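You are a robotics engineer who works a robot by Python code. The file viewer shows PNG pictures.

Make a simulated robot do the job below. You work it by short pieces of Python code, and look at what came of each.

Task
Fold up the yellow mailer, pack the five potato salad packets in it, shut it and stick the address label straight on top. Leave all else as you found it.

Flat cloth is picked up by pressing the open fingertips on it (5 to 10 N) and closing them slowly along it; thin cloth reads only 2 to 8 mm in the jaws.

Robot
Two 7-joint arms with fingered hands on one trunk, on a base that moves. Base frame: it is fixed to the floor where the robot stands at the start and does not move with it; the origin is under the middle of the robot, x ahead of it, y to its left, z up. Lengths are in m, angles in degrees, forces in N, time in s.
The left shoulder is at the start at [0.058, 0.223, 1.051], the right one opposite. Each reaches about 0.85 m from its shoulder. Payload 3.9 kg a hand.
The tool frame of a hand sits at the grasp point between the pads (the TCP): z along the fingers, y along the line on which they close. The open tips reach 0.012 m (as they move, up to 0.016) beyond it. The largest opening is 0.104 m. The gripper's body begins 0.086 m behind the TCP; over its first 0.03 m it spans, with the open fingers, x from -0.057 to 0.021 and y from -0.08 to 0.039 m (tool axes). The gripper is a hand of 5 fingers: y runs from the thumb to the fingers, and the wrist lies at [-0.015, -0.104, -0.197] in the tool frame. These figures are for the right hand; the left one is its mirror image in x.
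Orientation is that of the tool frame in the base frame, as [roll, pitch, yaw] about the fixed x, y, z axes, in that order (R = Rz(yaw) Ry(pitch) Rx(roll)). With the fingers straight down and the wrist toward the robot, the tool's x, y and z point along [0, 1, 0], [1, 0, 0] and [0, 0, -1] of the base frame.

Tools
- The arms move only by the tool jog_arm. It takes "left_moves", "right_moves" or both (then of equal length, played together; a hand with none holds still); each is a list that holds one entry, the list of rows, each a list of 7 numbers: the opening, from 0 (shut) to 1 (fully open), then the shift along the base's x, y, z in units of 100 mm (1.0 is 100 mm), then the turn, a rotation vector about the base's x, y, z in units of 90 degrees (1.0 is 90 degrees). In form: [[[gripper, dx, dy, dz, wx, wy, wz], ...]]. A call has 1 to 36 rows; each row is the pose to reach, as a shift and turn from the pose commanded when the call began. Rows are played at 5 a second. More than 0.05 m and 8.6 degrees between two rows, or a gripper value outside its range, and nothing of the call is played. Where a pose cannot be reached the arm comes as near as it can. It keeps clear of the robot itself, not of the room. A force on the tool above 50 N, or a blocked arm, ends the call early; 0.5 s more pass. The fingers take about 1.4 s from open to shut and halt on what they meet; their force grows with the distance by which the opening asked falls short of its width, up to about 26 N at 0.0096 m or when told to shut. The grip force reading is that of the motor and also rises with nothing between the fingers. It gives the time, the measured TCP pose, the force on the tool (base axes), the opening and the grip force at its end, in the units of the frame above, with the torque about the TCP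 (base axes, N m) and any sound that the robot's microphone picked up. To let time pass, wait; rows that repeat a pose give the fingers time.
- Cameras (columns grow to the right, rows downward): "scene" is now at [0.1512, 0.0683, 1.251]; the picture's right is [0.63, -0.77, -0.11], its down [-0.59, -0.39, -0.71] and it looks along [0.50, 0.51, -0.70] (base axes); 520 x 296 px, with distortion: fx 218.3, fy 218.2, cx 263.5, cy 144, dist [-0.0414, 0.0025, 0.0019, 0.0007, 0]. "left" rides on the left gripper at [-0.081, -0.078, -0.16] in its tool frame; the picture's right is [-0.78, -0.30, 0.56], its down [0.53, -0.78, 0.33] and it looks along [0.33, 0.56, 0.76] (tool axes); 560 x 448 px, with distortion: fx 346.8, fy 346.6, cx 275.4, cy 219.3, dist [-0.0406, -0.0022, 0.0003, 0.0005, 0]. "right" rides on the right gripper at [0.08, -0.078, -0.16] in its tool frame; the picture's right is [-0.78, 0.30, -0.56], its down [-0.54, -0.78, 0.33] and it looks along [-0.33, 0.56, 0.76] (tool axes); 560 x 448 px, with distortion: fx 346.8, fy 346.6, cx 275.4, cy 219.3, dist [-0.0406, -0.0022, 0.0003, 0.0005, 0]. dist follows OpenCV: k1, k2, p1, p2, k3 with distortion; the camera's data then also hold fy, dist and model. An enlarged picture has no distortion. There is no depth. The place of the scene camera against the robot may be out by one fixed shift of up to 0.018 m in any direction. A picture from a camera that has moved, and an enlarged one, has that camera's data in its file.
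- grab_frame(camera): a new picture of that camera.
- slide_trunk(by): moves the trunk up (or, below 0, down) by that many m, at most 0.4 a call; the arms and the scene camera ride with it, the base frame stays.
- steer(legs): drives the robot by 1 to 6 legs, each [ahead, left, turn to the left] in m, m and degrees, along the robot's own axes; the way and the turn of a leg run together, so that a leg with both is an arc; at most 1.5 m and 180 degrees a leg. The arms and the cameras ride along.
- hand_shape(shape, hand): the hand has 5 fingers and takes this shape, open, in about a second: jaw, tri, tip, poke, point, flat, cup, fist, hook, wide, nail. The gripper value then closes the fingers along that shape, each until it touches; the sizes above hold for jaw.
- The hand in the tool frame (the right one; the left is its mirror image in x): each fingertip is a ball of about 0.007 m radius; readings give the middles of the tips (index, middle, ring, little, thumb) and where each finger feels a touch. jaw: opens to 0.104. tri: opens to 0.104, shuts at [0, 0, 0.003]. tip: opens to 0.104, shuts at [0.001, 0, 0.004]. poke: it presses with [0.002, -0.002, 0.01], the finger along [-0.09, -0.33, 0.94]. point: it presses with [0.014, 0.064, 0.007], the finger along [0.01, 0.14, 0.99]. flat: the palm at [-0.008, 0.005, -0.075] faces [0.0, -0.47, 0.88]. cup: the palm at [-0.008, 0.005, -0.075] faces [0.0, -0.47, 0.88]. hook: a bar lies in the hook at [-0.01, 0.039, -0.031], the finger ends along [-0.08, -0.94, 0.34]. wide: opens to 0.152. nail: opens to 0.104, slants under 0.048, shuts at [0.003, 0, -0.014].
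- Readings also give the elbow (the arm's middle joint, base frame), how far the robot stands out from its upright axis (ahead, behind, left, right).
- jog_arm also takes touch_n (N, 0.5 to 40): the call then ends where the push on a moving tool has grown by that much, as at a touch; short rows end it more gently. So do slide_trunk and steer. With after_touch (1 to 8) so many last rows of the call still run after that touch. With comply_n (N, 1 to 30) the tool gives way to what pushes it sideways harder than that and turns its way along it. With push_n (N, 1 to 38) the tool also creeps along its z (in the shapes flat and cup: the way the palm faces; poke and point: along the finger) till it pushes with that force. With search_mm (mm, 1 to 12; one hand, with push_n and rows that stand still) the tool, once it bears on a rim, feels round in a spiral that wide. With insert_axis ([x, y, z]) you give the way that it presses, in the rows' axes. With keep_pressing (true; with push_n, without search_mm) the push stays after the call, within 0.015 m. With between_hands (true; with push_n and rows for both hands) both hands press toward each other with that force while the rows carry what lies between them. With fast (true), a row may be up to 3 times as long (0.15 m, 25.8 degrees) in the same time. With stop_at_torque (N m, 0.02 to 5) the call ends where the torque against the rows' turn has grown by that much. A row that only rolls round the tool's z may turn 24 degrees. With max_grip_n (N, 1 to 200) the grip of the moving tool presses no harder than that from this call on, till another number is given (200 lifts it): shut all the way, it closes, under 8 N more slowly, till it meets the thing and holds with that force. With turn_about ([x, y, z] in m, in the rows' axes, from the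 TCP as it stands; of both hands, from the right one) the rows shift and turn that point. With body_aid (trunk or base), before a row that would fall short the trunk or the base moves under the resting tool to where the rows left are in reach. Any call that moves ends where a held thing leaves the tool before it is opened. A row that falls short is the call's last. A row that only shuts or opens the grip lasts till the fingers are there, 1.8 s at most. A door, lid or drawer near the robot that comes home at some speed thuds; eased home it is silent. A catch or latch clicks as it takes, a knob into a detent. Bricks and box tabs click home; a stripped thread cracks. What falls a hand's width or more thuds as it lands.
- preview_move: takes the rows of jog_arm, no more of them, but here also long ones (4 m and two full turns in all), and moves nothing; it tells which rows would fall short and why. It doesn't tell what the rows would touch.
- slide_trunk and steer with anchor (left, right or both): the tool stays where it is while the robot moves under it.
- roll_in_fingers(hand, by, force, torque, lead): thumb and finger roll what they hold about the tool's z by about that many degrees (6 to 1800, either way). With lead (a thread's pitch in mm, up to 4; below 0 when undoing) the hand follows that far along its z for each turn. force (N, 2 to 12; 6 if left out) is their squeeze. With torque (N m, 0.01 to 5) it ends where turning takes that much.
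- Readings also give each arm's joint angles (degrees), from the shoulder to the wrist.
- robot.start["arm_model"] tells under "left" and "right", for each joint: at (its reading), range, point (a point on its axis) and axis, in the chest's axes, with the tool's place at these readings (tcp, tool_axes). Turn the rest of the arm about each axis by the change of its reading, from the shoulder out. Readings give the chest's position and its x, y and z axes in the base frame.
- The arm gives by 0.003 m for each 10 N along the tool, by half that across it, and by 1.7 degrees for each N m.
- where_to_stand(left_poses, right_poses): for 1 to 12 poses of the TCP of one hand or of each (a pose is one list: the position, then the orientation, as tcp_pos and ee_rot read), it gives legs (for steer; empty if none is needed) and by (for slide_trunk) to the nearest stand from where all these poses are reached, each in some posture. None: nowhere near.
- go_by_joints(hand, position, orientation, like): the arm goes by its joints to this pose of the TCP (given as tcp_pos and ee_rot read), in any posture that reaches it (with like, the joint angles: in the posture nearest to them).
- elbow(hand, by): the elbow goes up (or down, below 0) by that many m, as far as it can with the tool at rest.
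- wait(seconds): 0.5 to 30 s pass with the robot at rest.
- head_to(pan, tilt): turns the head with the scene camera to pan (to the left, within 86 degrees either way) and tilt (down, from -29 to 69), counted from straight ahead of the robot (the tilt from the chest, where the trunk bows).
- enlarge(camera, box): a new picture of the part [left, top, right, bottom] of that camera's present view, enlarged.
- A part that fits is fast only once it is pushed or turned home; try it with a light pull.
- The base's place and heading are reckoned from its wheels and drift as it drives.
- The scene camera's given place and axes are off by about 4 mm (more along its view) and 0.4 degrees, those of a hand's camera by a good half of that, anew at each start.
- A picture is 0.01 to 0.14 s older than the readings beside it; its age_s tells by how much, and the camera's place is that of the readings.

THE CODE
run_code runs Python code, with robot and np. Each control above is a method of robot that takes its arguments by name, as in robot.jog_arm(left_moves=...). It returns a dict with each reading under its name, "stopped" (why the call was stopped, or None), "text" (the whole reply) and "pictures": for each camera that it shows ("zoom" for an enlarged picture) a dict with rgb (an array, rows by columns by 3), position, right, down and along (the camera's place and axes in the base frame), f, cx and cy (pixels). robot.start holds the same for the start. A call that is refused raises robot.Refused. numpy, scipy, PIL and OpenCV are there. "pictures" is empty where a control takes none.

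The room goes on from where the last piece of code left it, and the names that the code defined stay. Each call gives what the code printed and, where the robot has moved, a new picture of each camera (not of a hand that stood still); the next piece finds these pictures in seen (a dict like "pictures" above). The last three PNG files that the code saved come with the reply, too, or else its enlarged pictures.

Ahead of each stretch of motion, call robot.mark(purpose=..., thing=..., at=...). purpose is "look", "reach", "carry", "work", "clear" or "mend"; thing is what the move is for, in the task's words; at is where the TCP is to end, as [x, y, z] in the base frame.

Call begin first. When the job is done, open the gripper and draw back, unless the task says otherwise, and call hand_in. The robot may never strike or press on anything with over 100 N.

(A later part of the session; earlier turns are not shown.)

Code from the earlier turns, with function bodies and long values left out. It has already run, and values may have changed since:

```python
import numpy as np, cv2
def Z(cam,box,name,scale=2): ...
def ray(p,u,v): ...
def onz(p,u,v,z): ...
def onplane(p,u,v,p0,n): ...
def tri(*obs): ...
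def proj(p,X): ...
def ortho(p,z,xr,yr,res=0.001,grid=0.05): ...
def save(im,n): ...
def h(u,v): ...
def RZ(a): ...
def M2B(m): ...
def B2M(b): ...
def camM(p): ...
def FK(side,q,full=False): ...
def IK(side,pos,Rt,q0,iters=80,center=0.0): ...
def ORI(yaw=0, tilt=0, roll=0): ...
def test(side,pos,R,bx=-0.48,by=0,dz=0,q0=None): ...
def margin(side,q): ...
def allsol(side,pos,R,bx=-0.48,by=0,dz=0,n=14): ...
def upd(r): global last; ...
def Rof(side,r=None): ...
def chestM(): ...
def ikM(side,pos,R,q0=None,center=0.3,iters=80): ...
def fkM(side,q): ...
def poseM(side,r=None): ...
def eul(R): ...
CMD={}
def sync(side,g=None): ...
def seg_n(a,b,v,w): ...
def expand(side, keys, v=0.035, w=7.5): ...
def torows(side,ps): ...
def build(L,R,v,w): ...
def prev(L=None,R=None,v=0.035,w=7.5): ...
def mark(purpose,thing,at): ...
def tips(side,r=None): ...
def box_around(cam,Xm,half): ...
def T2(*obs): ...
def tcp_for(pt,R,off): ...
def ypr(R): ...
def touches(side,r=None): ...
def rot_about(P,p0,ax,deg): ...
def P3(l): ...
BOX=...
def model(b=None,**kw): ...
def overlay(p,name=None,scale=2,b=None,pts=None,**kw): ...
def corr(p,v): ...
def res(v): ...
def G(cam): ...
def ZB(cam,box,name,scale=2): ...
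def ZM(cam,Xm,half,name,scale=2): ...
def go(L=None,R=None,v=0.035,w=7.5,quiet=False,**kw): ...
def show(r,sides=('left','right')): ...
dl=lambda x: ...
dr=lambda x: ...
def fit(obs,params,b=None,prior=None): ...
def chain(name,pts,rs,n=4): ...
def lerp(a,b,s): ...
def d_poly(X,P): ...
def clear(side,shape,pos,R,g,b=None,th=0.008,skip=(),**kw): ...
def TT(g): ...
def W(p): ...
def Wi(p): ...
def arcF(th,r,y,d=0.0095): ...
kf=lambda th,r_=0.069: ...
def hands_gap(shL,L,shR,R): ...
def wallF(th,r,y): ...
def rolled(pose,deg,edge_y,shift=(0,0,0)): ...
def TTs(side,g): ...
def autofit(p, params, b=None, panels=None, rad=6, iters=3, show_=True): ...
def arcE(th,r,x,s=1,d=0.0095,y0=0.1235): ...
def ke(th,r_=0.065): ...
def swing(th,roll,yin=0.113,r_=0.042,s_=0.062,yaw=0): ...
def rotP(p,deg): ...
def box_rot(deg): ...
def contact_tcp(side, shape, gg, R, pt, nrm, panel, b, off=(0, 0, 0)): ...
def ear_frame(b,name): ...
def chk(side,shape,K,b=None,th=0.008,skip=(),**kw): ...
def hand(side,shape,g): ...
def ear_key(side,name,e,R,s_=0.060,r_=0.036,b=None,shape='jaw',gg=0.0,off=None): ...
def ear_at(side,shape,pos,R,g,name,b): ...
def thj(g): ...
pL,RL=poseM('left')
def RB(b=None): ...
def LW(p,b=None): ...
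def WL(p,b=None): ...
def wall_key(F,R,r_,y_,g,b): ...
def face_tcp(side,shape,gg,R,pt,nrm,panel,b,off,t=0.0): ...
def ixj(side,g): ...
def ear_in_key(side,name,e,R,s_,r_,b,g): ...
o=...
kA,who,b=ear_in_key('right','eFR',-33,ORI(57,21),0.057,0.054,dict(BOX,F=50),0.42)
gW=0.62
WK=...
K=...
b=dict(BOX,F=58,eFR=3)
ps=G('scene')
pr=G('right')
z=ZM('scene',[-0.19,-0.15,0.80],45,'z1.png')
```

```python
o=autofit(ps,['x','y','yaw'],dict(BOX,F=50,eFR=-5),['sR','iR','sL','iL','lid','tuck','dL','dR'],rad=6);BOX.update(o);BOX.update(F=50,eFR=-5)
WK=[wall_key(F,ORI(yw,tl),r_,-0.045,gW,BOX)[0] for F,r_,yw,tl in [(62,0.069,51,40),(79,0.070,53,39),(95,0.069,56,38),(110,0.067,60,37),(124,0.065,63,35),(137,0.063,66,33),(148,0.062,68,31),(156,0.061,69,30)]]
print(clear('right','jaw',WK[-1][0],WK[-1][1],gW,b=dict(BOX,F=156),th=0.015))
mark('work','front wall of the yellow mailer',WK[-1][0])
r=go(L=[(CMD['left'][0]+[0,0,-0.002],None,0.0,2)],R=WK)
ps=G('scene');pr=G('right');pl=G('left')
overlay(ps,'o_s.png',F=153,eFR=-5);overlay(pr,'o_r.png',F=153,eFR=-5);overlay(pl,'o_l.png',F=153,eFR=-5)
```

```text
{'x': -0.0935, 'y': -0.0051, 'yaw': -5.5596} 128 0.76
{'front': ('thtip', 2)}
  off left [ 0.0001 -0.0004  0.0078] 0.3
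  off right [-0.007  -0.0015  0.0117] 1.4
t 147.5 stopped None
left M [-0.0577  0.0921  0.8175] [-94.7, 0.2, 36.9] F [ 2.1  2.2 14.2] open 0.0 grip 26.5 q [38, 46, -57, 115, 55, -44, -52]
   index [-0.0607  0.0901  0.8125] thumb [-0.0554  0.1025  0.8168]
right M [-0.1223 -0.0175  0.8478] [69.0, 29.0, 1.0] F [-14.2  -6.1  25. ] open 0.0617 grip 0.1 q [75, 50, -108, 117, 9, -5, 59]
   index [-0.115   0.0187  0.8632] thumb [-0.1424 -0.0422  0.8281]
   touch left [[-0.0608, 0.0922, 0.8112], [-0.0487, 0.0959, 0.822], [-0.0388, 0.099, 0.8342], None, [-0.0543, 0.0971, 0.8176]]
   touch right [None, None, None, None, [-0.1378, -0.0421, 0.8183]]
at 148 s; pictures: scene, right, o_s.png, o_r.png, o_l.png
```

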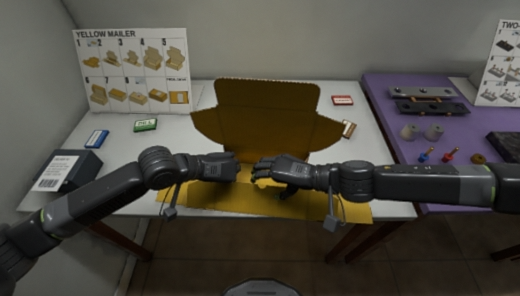

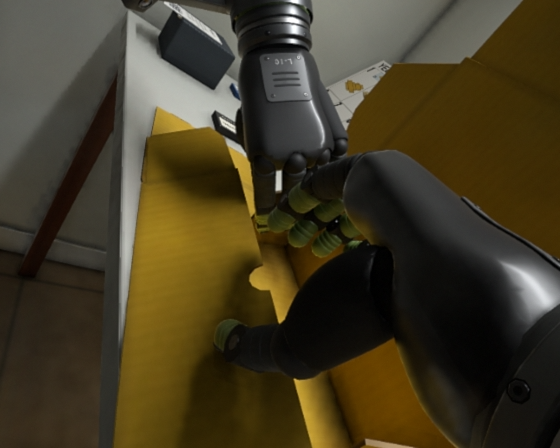

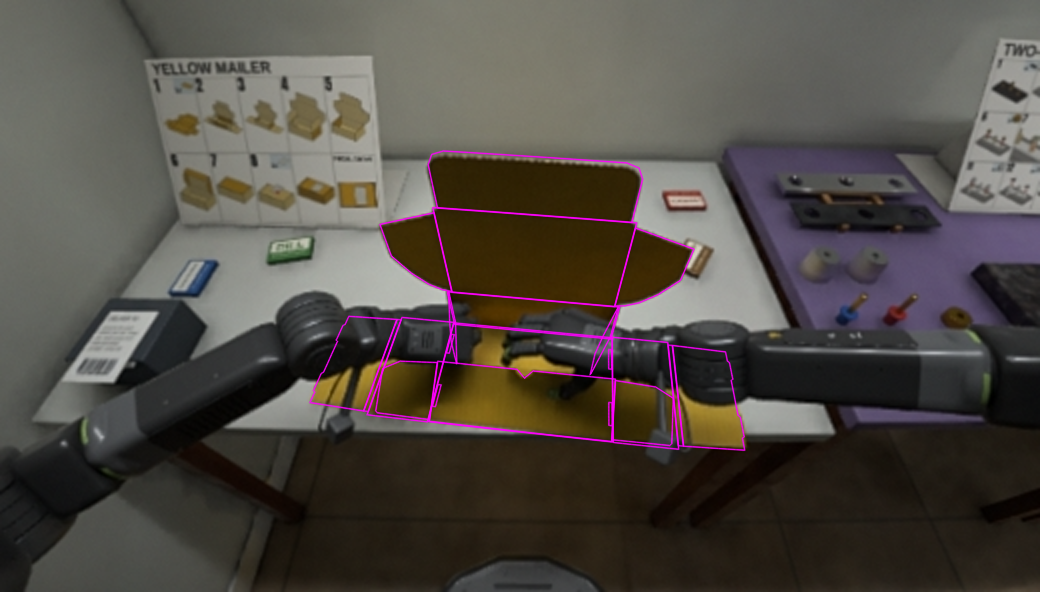

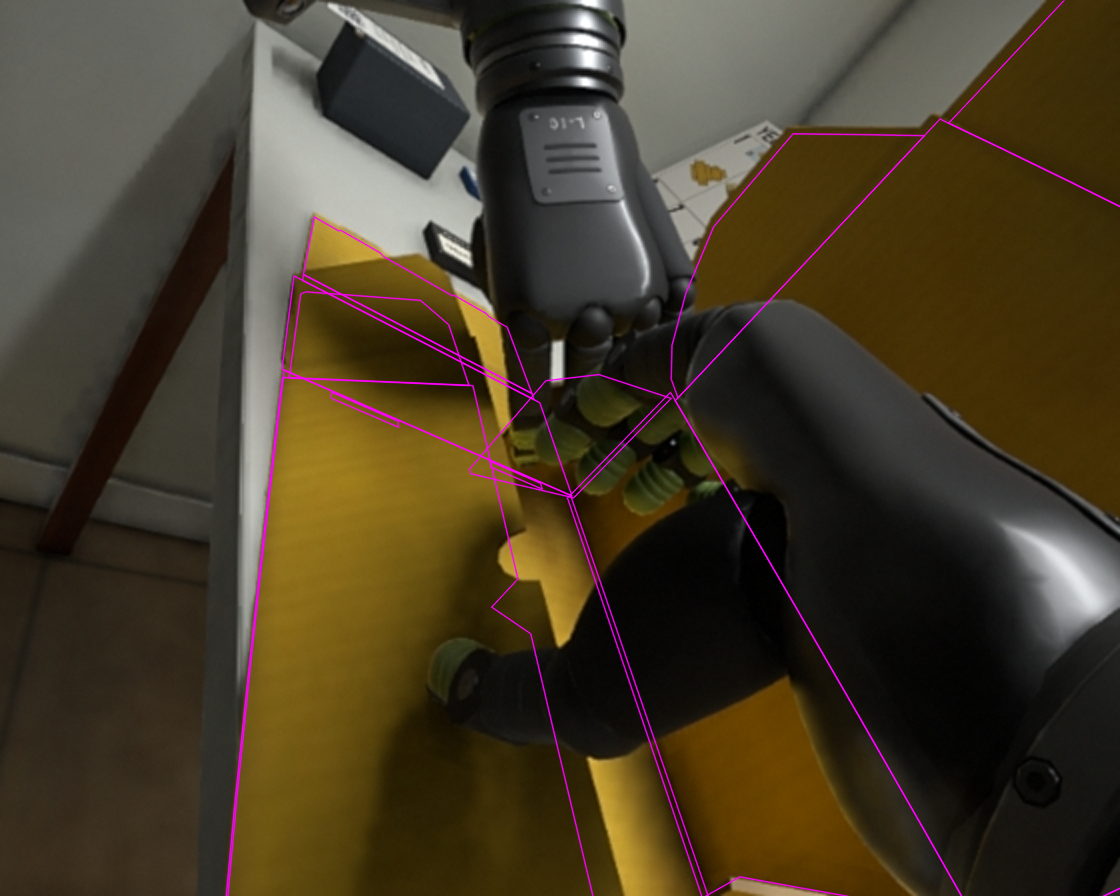

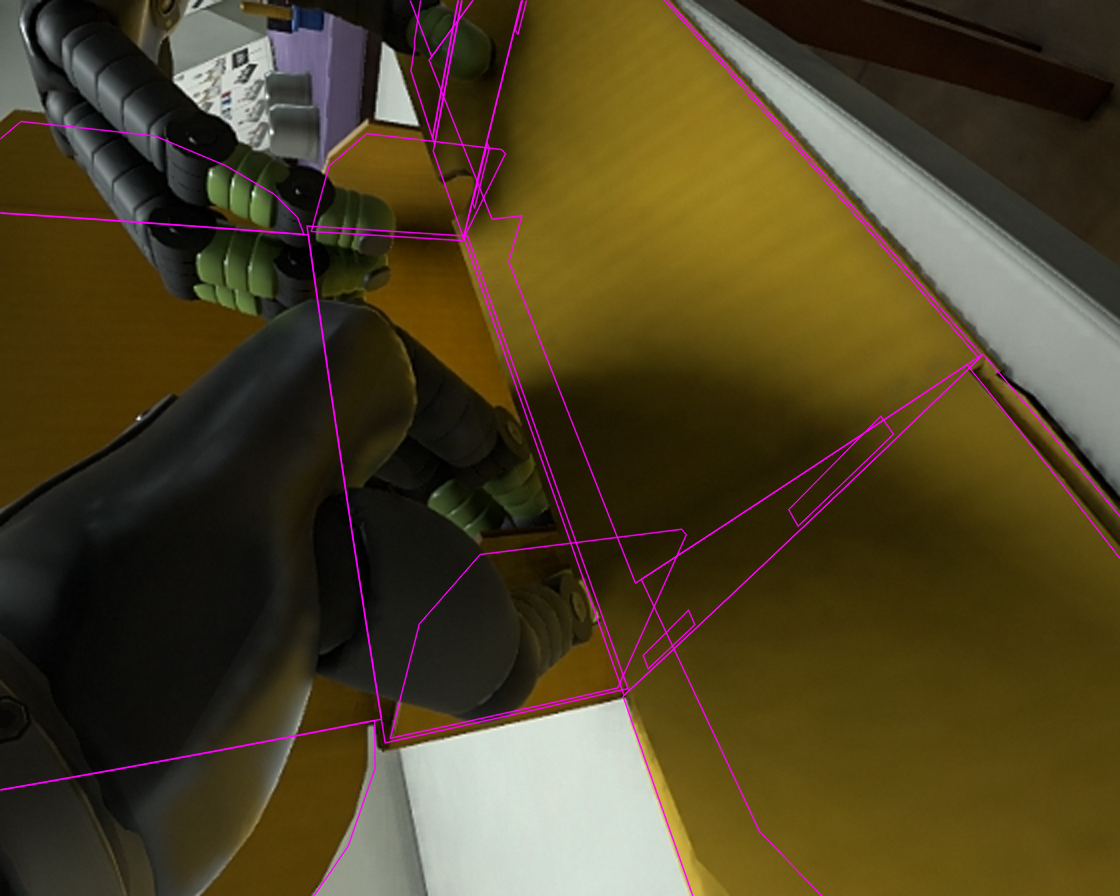

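```python
o=fit([(pr,(525,530),'front',2),(pr,(541,580),'front',4),(pr,(473,337),'front',1)],['F'],b=dict(BOX,F=138))
p,R=poseM('right')
r=go(R=[(p+[0.001,0,-0.002],None,gW,1)])
for i in range(3):
    r=upd(robot.wait(seconds=2.0));print(r['right_contact_force'],r['left_contact_force'])
pr=G('right');overlay(pr,'o_r.png',F=o['F'],eFR=-5)
```

```text
{'F': 135.3531} res [-2.  -1.1 -3.   1.5 -0.2  0.5]
  off right [-0.0019  0.0019  0.0019] 0.5
t 148.3 stopped None
right M [-0.1232 -0.0156  0.8477] [69.2, 29.7, 0.4] F [-5.5  2.2  5.1] open 0.0655 grip 0.0 q [73, 51, -106, 118, 8, -6, 58]
   index [-0.1162  0.0204  0.8634] thumb [-0.1261 -0.0508  0.826 ]
   touch left [[-0.0604, 0.091, 0.8109], [-0.0478, 0.0958, 0.8197], [-0.0379, 0.1007, 0.8343], None, [-0.0536, 0.0972, 0.8156]]
   touch right [None, None, None, None, [-0.1188, -0.0529, 0.8186]]
[-1.9, -3.2, 2.6] [6.0, 2.1, 15.1]
[-2.7, -1.0, 1.6] [5.7, 1.4, 14.4]
[-3.0, 0.2, 2.2] [3.2, 0.9, 13.5]
at 154 s; pictures: scene, o_r.png
```

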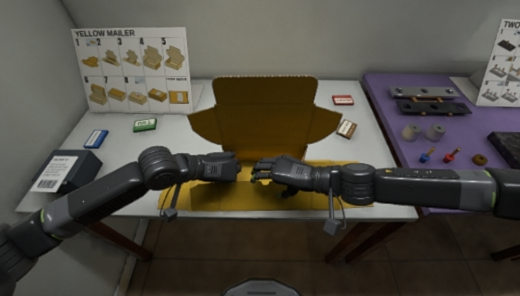

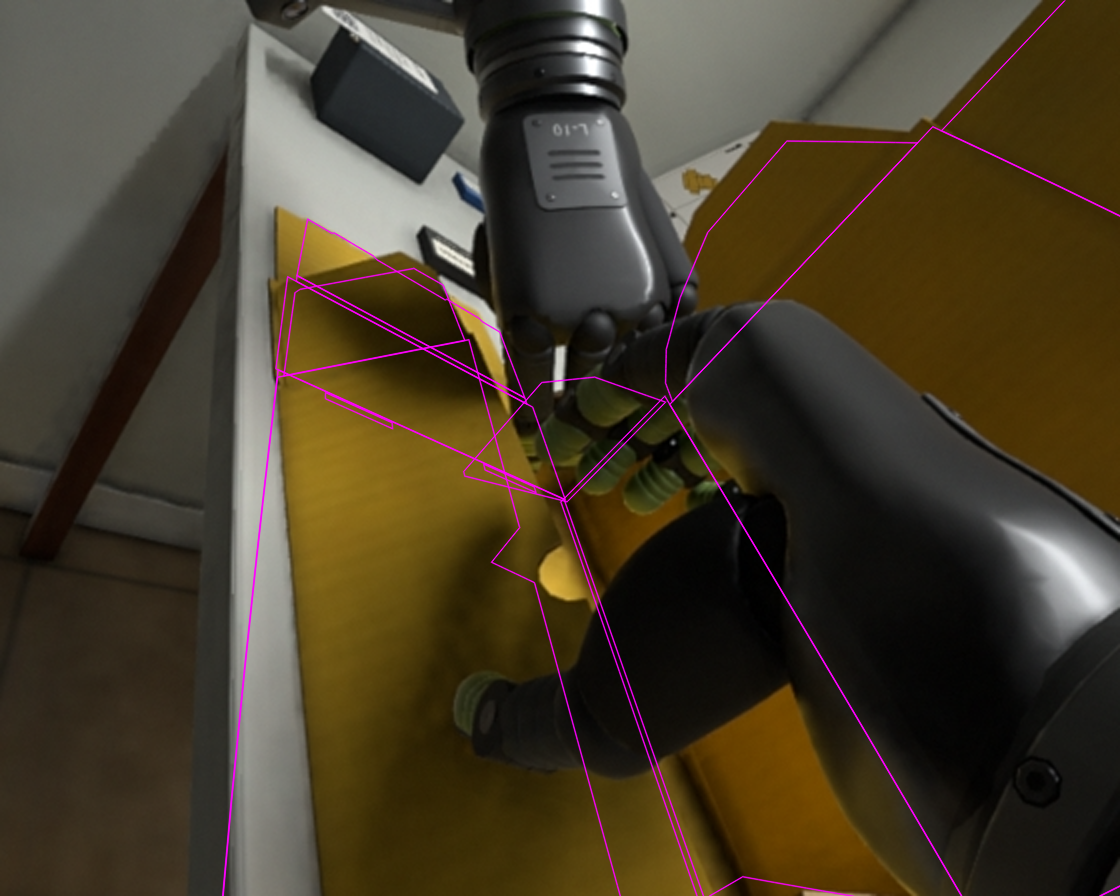

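```python
ps=G('scene');pl=G('left')
b=dict(BOX,F=132,eFR=-5,yaw=1.5,x=-0.081,y=-0.002,eBL=97)
o=autofit(ps,['x','y','yaw'],b,['sR','iR','sL','iL','lid','tuck','dL','dR'],rad=10,iters=5);b.update(o)
o=autofit(ps,['x','y','yaw','B'],b,['sR','iR','sL','iL','lid','tuck','dL','dR'],rad=4,iters=5);b.update(o)
overlay(ps,'o_s.png',b=b);overlay(pl,'o_l.png',b=b);overlay(pr,'o_r.png',b=b)
```

```text
{'x': -0.0755, 'y': -0.0099, 'yaw': 1.3914} 99 0.52
{'x': -0.0742, 'y': -0.0108, 'yaw': 1.4617, 'B': 92.1019} 130 0.61
at 154 s; pictures: o_s.png, o_l.png, o_r.png
```

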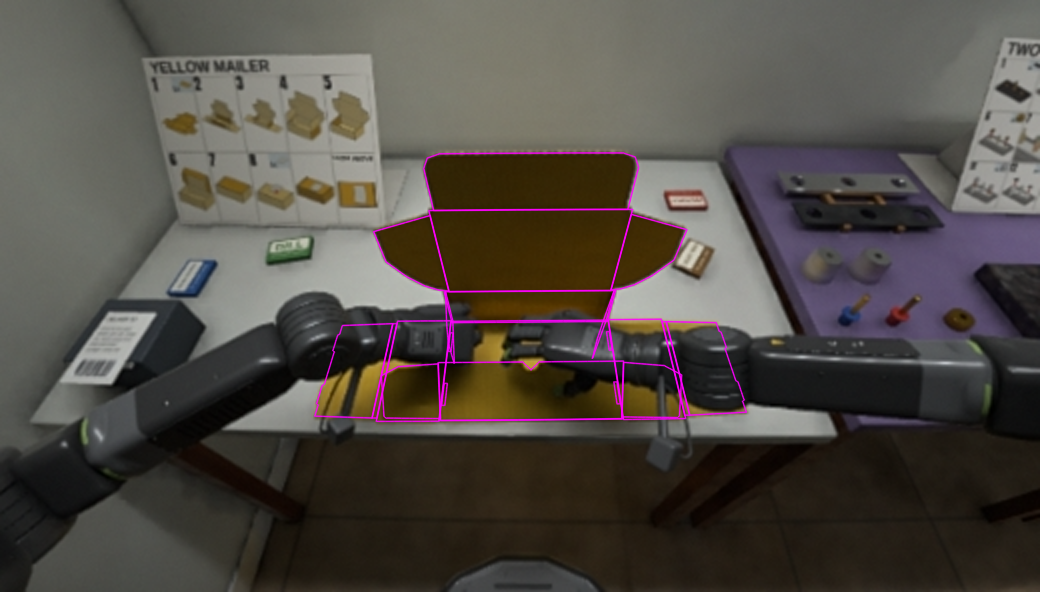

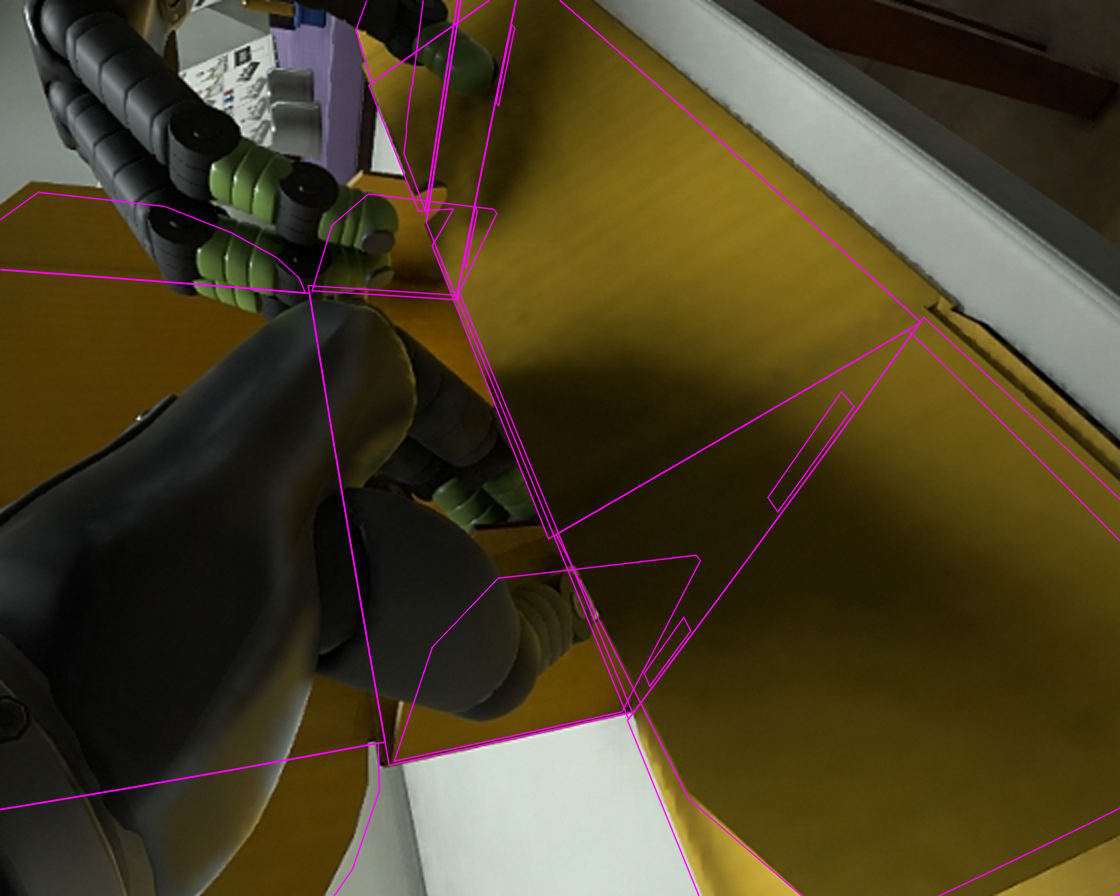

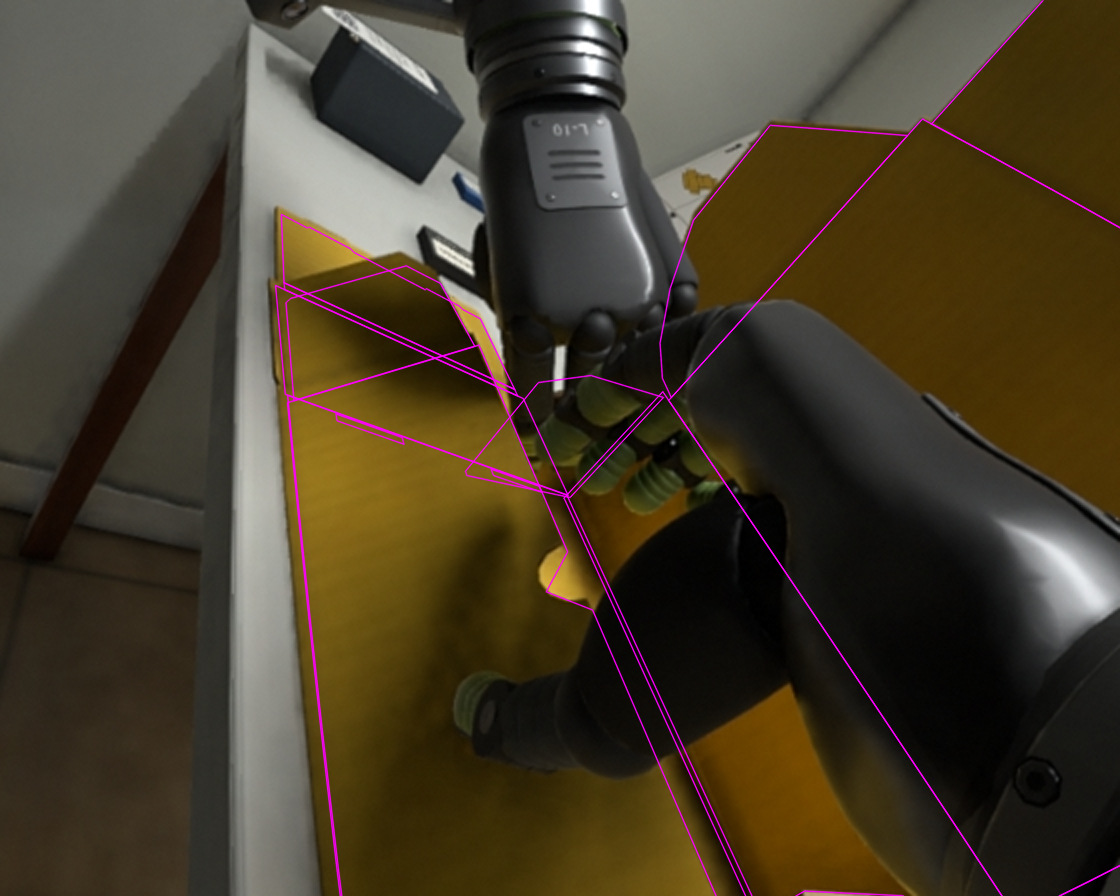

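```python
BOX.update(x=-0.076,y=-0.0095,yaw=1.3,B=91,F=75,eFR=-5,eBL=97)
k0,who,b=ear_key('right','eFR',-12,ORI(40,30),s_=0.058,r_=0.050,b=dict(BOX,F=68),gg=0.85,off=thj(0.85))
print(k0[0],who)
K=[wall_key(F,ORI(yw,tl),r_,y_,g,BOX)[0] for F,r_,y_,yw,tl,g in [(118,0.064,-0.045,63,32,0.62),(98,0.066,-0.055,57,33,0.65),(78,0.066,-0.075,51,33,0.7),(62,0.062,-0.11,45,32,0.78)]]+[k0[:3]]
for p,R,g in expand('right',K): print(p.round(3),clear('right','jaw',p,R,g,th=0.012))
r=prev(R=K)
```

```text
[-0.16292155 -0.16214881  0.84908006] th1
[-0.12  -0.027  0.865] {}
[-0.138 -0.038  0.873] {'front': ('th1', 5)}
[-0.156 -0.059  0.87 ] {'front': ('thtip', -1)}
[-0.168 -0.095  0.858] {}
[-0.166 -0.128  0.853] {}
[-0.163 -0.162  0.849] {}
6 rows: every row is in reach
right fingertips at the last pose, as now bent (base frame): [[0.56, 0.042, 0.864], [0.575, 0.035, 0.864], [0.59, 0.027, 0.868], [0.602, 0.016, 0.879], [0.537, -0.023, 0.825]]
at 154 s; pictures: scene
```

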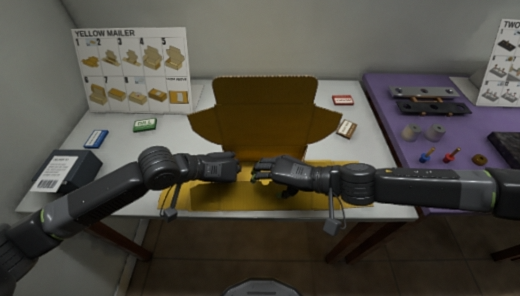

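```python
mark('reach','right front ear of the yellow mailer',k0[0])
r=go(L=[(CMD['left'][0]+[0,0,0.002],None,0.0,2)],R=K)
ps=G('scene');pr=G('right');pl=G('left')
o=autofit(ps,['x','y','yaw','B'],dict(BOX),['sR','iR','sL','iL','lid','tuck','dL','dR'],rad=5,iters=5);BOX.update(o)
overlay(ps,'o_s.png');overlay(pr,'o_r.png');overlay(pl,'o_l.png')
```

```text
off left [ 0.0013 -0.0008  0.0046] 0.3
  off right [ 0.0016  0.0021 -0.0024] 0.5
t 156.8 stopped None
left M [-0.0566  0.0917  0.8163] [-94.6, 0.4, 36.7] F [ 3.4 -0.7 11.3] open 0.0 grip 25.6 q [38, 46, -57, 115, 55, -44, -51]
   index [-0.0586  0.0877  0.81  ] thumb [-0.0548  0.1022  0.8149]
right M [-0.1613 -0.1601  0.8467] [40.4, 30.2, -0.1] F [-0.4 -0.8  0.2] open 0.0881 grip 0.2 q [27, 77, -70, 136, -30, -22, 86]
   index [-0.1299 -0.1255  0.8688] thumb [-0.1943 -0.1885  0.8172]
   touch left [[-0.06, 0.0914, 0.8101], [-0.0476, 0.0958, 0.8211], [-0.0382, 0.0995, 0.8334], None, [-0.0527, 0.0974, 0.8156]]
{'x': -0.0734, 'y': -0.0106, 'yaw': 1.1891, 'B': 92.2438} 129 0.59
at 157 s; pictures: scene, right, o_s.png, o_r.png, o_l.png
```

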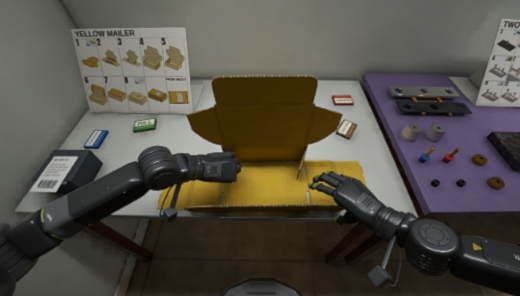

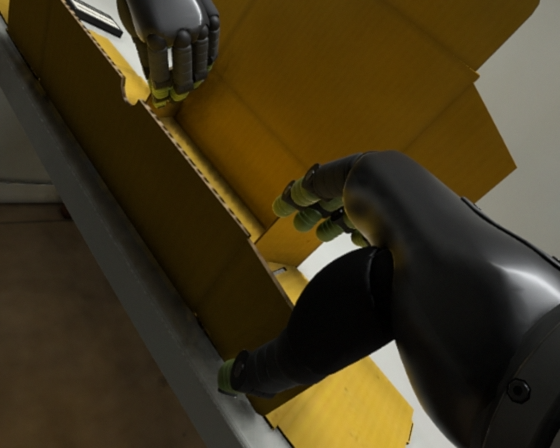

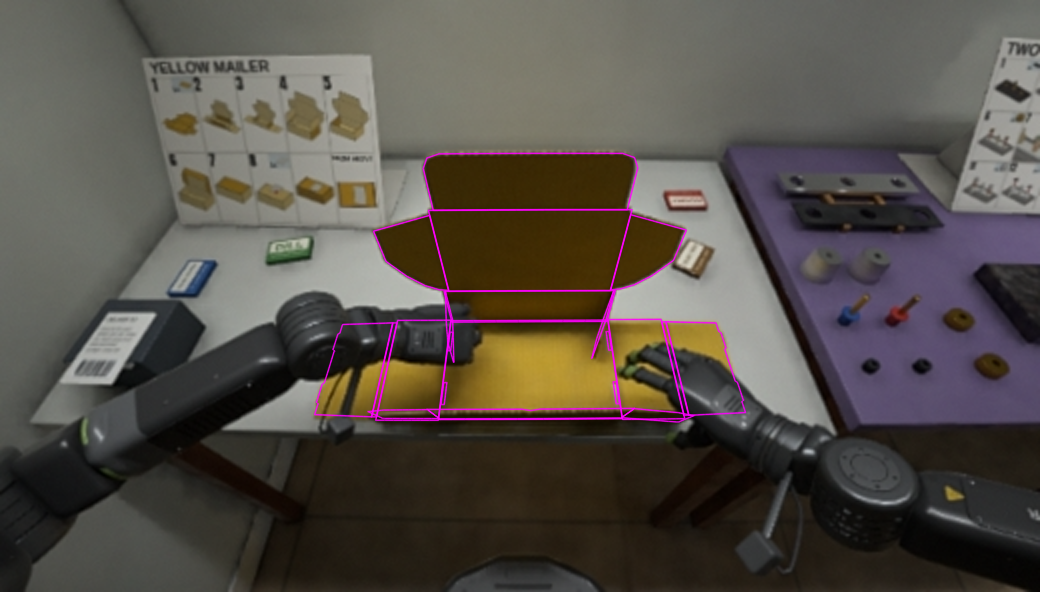

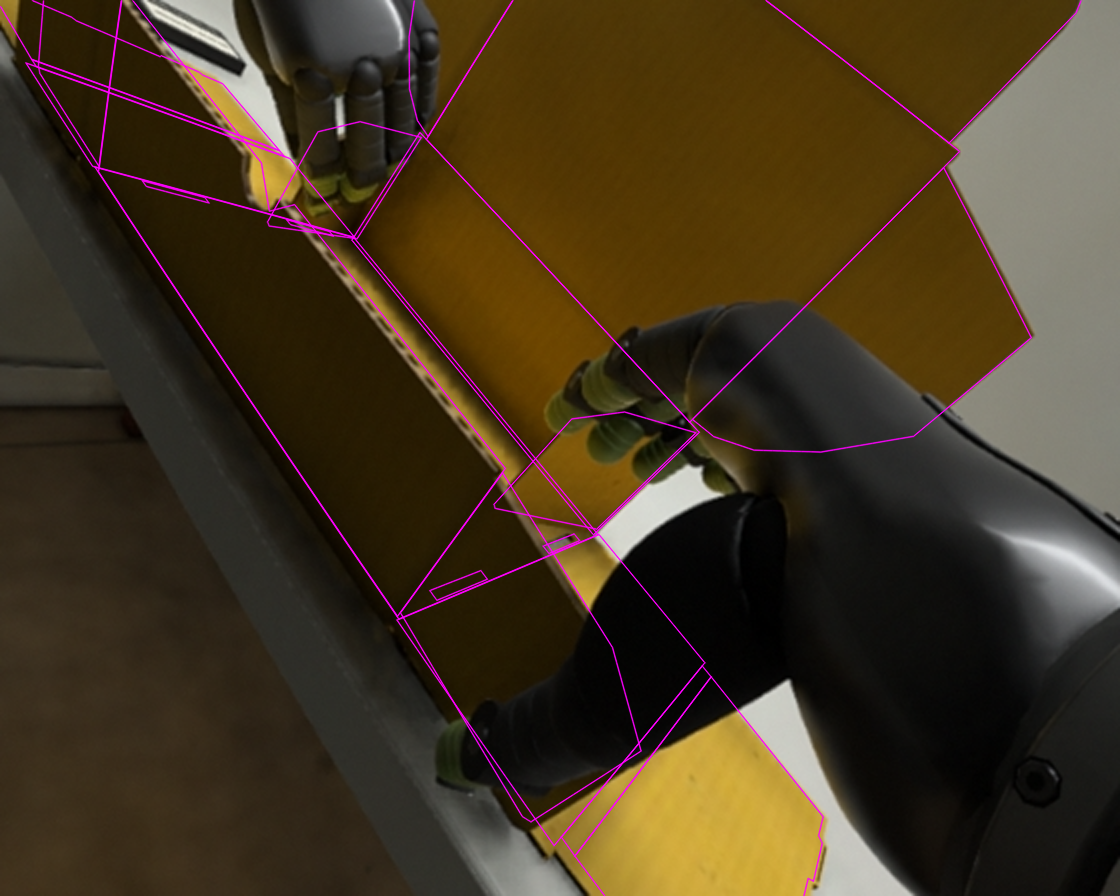

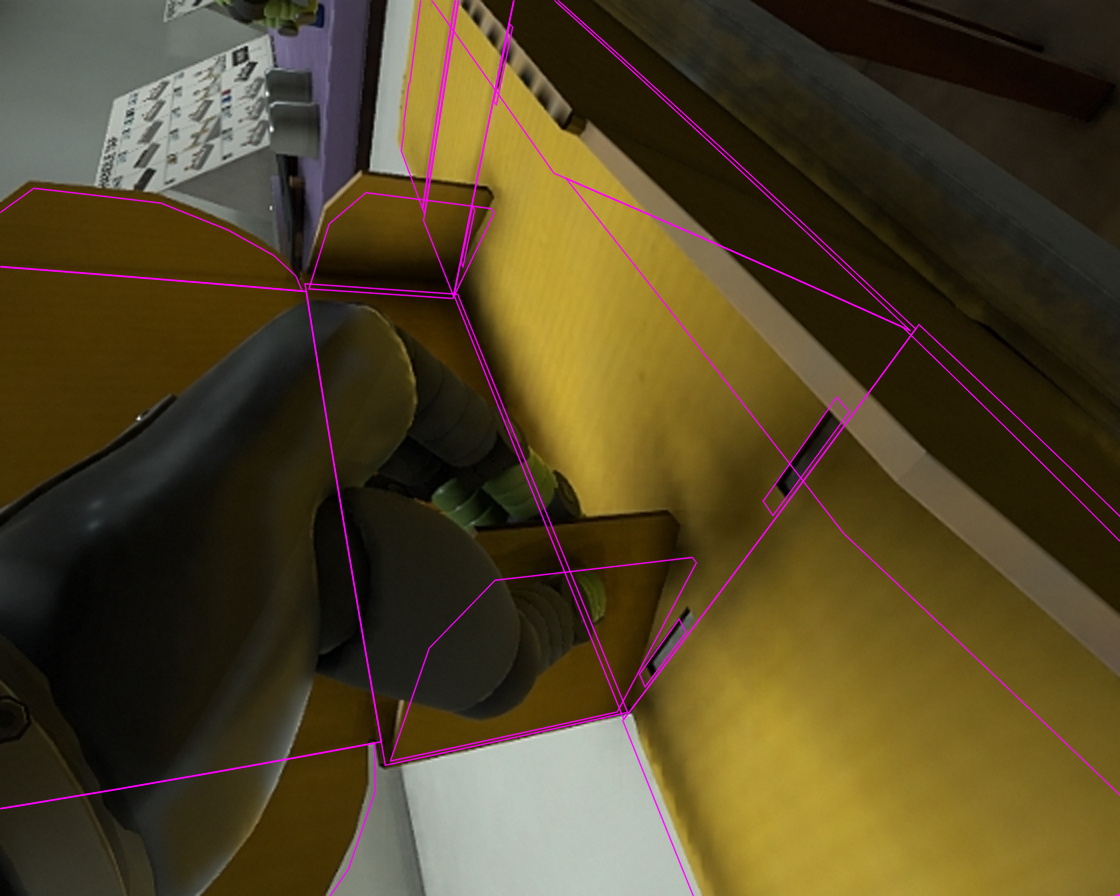

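```python
BOX.update(x=-0.0765,y=-0.0095,yaw=1.2,B=90.5)
o=fit([(pr,(500,478),'front',5),(pr,(282,208),'front',4),(pr,(243,152),'front',2),(pr,(550,857),'sR',2),(pr,(822,820),'iR',3),(pl,(685,609),'slotBL',0)][:4],['x','F'])
```

```text
{'x': -0.0771, 'F': 74.3712} res [-3.7 -5.6 -0.8 -4.5  2.1  2.4 -2.2 -4.2]
at 157 s; pictures: none, as the robot has not moved
```

```python
BOX.update(x=-0.077,F=74.4)
print([ (j['range']) for j in robot.start['arm_model']['right']['joints']] if 'joints' in robot.start['arm_model']['right'] else robot.start['arm_model']['right'])
for yaw in (0,15,30,45):
  for tilt in (40,50,60):
    R=ORI(yaw,tilt);p=np.array([-0.188,-0.28,0.768])-R@ixj('right',1.0)
    q,e,el=ikM('right',p,R)
    print(yaw,tilt,p.round(3),np.round(q),np.round(e,3),el.round(2))
```

```text
{'at': [125.24, 7.15, -88.54, 106.11, -100.8, 93.05, -81.47], 'range': [[-66.0, 170.0], [-23.0, 147.0], [-147.0, 147.0], [2.0, 144.0], [-164.0, 164.0], [-115.0, 115.0], [-172.0, 172.0]], 'point': [[0.0396, -0.1558, 0.0002], [0.0396, -0.2253, 0.0001], [0.1192, -0.2377, 0.0563], [0.3068, -0.2466, 0.1895], [0.3091, -0.1479, 0.1945], [0.28, 0.0551, 0.1805], [0.3199, 0.0553, 0.1427]], 'axis': [[0.0004, -1.0, -0.0021], [0.5773, 0.002, -0.8166], [0.8103, -0.1254, 0.5725], [-0.5796, -0.0272, 0.8144], [-0.1416, 0.9876, -0.0678], [-0.6796, -0.1468, -0.7187], [0.7263, 0.003, -0.6874]], 'slides': [False, False, False, False, False, False, False], 'tcp': [0.4158, 0.0709, 0.0035], 'tool_axes': [[-0.0011, 1.0, 0.0033], [0.9861, 0.0005, 0.1664], [0.1664, 0.0034, -0.9861]]}
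0 40 [-0.235 -0.286  0.733] [-12.  67. -65. 119. -79. -70. 125.] 0.0 [[-0.48 -0.16  1.16]
 [-0.48 -0.23  1.16]
 [-0.49 -0.32  1.12]
 [-0.51 -0.52  1.02]
 [-0.48 -0.46  0.94]
 [-0.44 -0.3   0.82]
 [-0.39 -0.3   0.8 ]]
0 50 [-0.228 -0.286  0.725] [-12.  61. -65. 110. -91. -75. 132.] 0.0 [[-0.48 -0.16  1.16]
 [-0.48 -0.23  1.16]
 [-0.49 -0.31  1.11]
 [-0.51 -0.5   0.99]
 [-0.49 -0.45  0.91]
 [-0.45 -0.3   0.77]
 [-0.39 -0.3   0.77]]
0 60 [-0.22  -0.286  0.719] [ -11.   55.  -65.   99. -100.  -81.  139.] 0.0 [[-0.48 -0.16  1.16]
 [-0.48 -0.23  1.16]
 [-0.49 -0.31  1.1 ]
 [-0.52 -0.48  0.96]
 [-0.49 -0.43  0.87]
 [-0.44 -0.3   0.73]
 [-0.39 -0.3   0.73]]
15 40 [-0.232 -0.298  0.733] [ -7.  75. -69. 115. -91. -59. 140.] 0.0 [[-0.48 -0.16  1.16]
 [-0.48 -0.23  1.16]
 [-0.48 -0.32  1.13]
 [-0.49 -0.54  1.06]
 [-0.47 -0.49  0.97]
 [-0.43 -0.37  0.82]
 [-0.38 -0.35  0.8 ]]
15 50 [-0.225 -0.296  0.725] [  -6.   69.  -71.  105. -101.  -68.  147.] 0.0 [[-0.48 -0.16  1.16]
 [-0.48 -0.23  1.16]
 [-0.48 -0.32  1.12]
 [-0.49 -0.53  1.02]
 [-0.47 -0.49  0.93]
 [-0.43 -0.37  0.77]
 [-0.38 -0.35  0.77]]
15 60 [-0.217 -0.294  0.719] [  -3.   62.  -74.   95. -108.  -77.  152.] 0.0 [[-0.48 -0.16  1.16]
 [-0.48 -0.23  1.16]
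 [-0.48 -0.31  1.11]
 [-0.49 -0.51  0.99]
 [-0.47 -0.47  0.9 ]
 [-0.43 -0.37  0.73]
 [-0.38 -0.35  0.73]]
30 40 [-0.226 -0.309  0.733] [  10.   81.  -83.  108. -108.  -53.  159.] 0.0 [[-0.48 -0.16  1.16]
 [-0.48 -0.23  1.16]
 [-0.48 -0.32  1.14]
 [-0.46 -0.55  1.09]
 [-0.44 -0.52  0.99]
 [-0.4  -0.42  0.82]
 [-0.35 -0.4   0.8 ]]
30 50 [-0.22  -0.305  0.725] [   8.   74.  -83.   98. -115.  -65.  163.] 0.0 [[-0.48 -0.16  1.16]
 [-0.48 -0.23  1.16]
 [-0.48 -0.32  1.13]
 [-0.46 -0.54  1.05]
 [-0.44 -0.51  0.95]
 [-0.4  -0.43  0.77]
 [-0.35 -0.4   0.77]]
30 60 [-0.213 -0.301  0.719] [  11.   66.  -87.   88. -118.  -77.  166.] 0.0 [[-0.48 -0.16  1.16]
 [-0.48 -0.23  1.16]
 [-0.47 -0.32  1.12]
 [-0.45 -0.52  1.01]
 [-0.44 -0.5   0.91]
 [-0.4  -0.43  0.73]
 [-0.35 -0.4   0.73]]
45 40 [-0.217 -0.317  0.733] [  40.   81. -109.   99. -128.  -53.  171.] 0.033 [[-0.48 -0.16  1.16]
 [-0.48 -0.23  1.16]
 [-0.47 -0.32  1.15]
 [-0.44 -0.55  1.1 ]
 [-0.41 -0.54  1.  ]
 [-0.35 -0.47  0.82]
 [-0.31 -0.44  0.8 ]]
45 50 [-0.212 -0.313  0.725] [  39.   73. -114.   89. -126.  -69.  171.] 0.028 [[-0.48 -0.16  1.16]
 [-0.48 -0.23  1.16]
 [-0.46 -0.32  1.14]
 [-0.42 -0.53  1.06]
 [-0.39 -0.53  0.97]
 [-0.36 -0.48  0.77]
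 [-0.32 -0.44  0.77]]
45 60 [-0.206 -0.307  0.719] [  36.   65. -115.   78. -123.  -83.  171.] 0.029 [[-0.48 -0.16  1.16]
 [-0.48 -0.23  1.16]
 [-0.46 -0.32  1.12]
 [-0.4  -0.52  1.02]
 [-0.38 -0.52  0.93]
 [-0.35 -0.48  0.73]
 [-0.31 -0.44  0.73]]
at 157 s; pictures: none, as the robot has not moved
```

```python
FK2=[]
for e,F,yw,tl,r_,s_ in [(8,76,40,29,0.052,0.058),(28,78,41,28,0.052,0.058),(48,78,43,27,0.051,0.058),(68,78,46,26,0.050,0.059),(88,77,50,25,0.048,0.060),(106,76,54,24,0.045,0.061),(122,75,58,24,0.042,0.062),(137,74,62,24,0.039,0.063)]:
    k,who,b=ear_key('right','eFR',e,ORI(yw,tl),s_=s_,r_=r_,b=dict(BOX,F=F),gg=0.85,off=thj(0.85));FK2.append(k)
    print(e,k[0].round(4),who,clear('right','jaw',k[0],k[1],0.85,b=b,th=0.012),hands_gap('jaw',(*poseM('left'),0),'jaw',k[:3]),[ear_at('right','jaw',k[0],k[1],0.85,'eFR',dict(BOX,F=FF))[0] for FF in (60,75,88)])
r=prev(R=FK2)
```

```text
Traceback (most recent call last):
  File "code102", line 4, in <module>
    print(e,k[0].round(4),who,clear('right','jaw',k[0],k[1],0.85,b=b,th=0.012),hands_gap('jaw',(*poseM('left'),0),'jaw',k[:3]),[ear_at('right','jaw',k[0],k[1],0.85,'eFR',dict(BOX,F=FF))[0] for FF in (60,75,88)])
                                                                                                                                ~~~~~~~~~~~~~~~~~~~~~~~~~~~~~~~~~~~~~~~~~~~~~~~~~~~~~~~~~^^^
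TypeError: 'NoneType' object is not subscriptable
at 157 s; pictures: none, as the robot has not moved
```

```python
FK2=[]
for e,F,yw,tl,r_,s_ in [(8,76,40,29,0.052,0.058),(28,78,41,28,0.052,0.058),(48,78,43,27,0.051,0.058),(68,78,46,26,0.050,0.059),(88,77,50,25,0.048,0.060),(106,76,54,24,0.045,0.061),(122,75,58,24,0.042,0.062),(137,74,62,24,0.039,0.063)]:
    k,who,b=ear_key('right','eFR',e,ORI(yw,tl),s_=s_,r_=r_,b=dict(BOX,F=F),gg=0.85,off=thj(0.85));FK2.append(k)
    print(e,k[0].round(4),who,clear('right','jaw',k[0],k[1],0.85,b=b,th=0.012),hands_gap('jaw',(*poseM('left'),0),'jaw',k[:3]),[(ear_at('right','jaw',k[0],k[1],0.85,'eFR',dict(BOX,F=FF)) or [None])[0] for FF in (60,75,88)])
r=prev(R=FK2)
```

```text
8 [-0.1356 -0.1656  0.8614] thtip {'eFR': ('thtip', 2)} ('m2', 'ixtip', 180) [np.float64(24.0), np.float64(8.0), None]
28 [-0.1142 -0.161   0.8653] thtip {'eFR': ('thtip', 2)} ('l2', 'ixtip', 173) [np.float64(41.0), np.float64(29.0), np.float64(17.0)]
48 [-0.0975 -0.1492  0.8673] thtip {'eFR': ('thtip', 2)} ('l2', 'ixtip', 159) [np.float64(55.0), np.float64(48.0), np.float64(39.0)]
68 [-0.085  -0.1319  0.8685] thtip {'eFR': ('thtip', 2)} ('l2', 'ixtip', 139) [np.float64(71.0), np.float64(68.0), np.float64(62.0)]
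88 [-0.0801 -0.11    0.8683] thtip {'eFR': ('thtip', 2)} ('l2', 'ixtip', 115) [np.float64(87.0), np.float64(87.0), np.float64(86.0)]
106 [-0.0817 -0.0884  0.8657] thtip {'eFR': ('thtip', 2)} ('l2', 'ixtip', 91) [np.float64(102.0), np.float64(104.0), np.float64(108.0)]
122 [-0.0886 -0.0697  0.8627] thtip {'eFR': ('thtip', 2)} ('l2', 'ixtip', 72) [np.float64(117.0), np.float64(121.0), np.float64(127.0)]
137 [-0.0994 -0.0535  0.8584] thtip {'eFR': ('thtip', 2)} ('m2', 'ixtip', 57) [np.float64(130.0), np.float64(136.0), np.float64(144.0)]
8 rows: every row is in reach
right fingertips at the last pose, as now bent (base frame): [[0.558, 0.178, 0.876], [0.575, 0.177, 0.876], [0.592, 0.176, 0.88], [0.606, 0.168, 0.895], [0.558, 0.084, 0.835]]
at 157 s; pictures: scene
```

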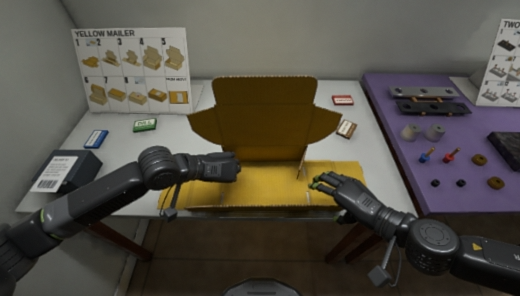

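```python
mark('work','right front ear of the yellow mailer',FK2[-1][0])
r=go(R=FK2)
ps=G('scene');pr=G('right');pl=G('left')
overlay(pr,'o_r.png',eFR=136);overlay(pl,'o_l.png',eFR=136);overlay(ps,'o_s.png',eFR=136)
```

```text
off right [-0.0028  0.0005  0.0018] 0.3
t 159.1 stopped None
right M [-0.1022 -0.053   0.8602] [61.8, 23.8, -0.1] F [ 0.6 -0.2 -0.2] open 0.0877 grip 0.1 q [78, 55, -105, 121, 30, -14, 41]
   index [-0.0845 -0.0075  0.877 ] thumb [-0.1231 -0.0923  0.8371]
   touch left [[-0.0597, 0.091, 0.8099], [-0.0469, 0.0962, 0.8208], [-0.0373, 0.0996, 0.833], None, [-0.0525, 0.0969, 0.8151]]
   touch right [None, None, None, None, [-0.1286, -0.0884, 0.8359]]
at 159 s; pictures: scene, right, o_r.png, o_l.png, o_s.png
```

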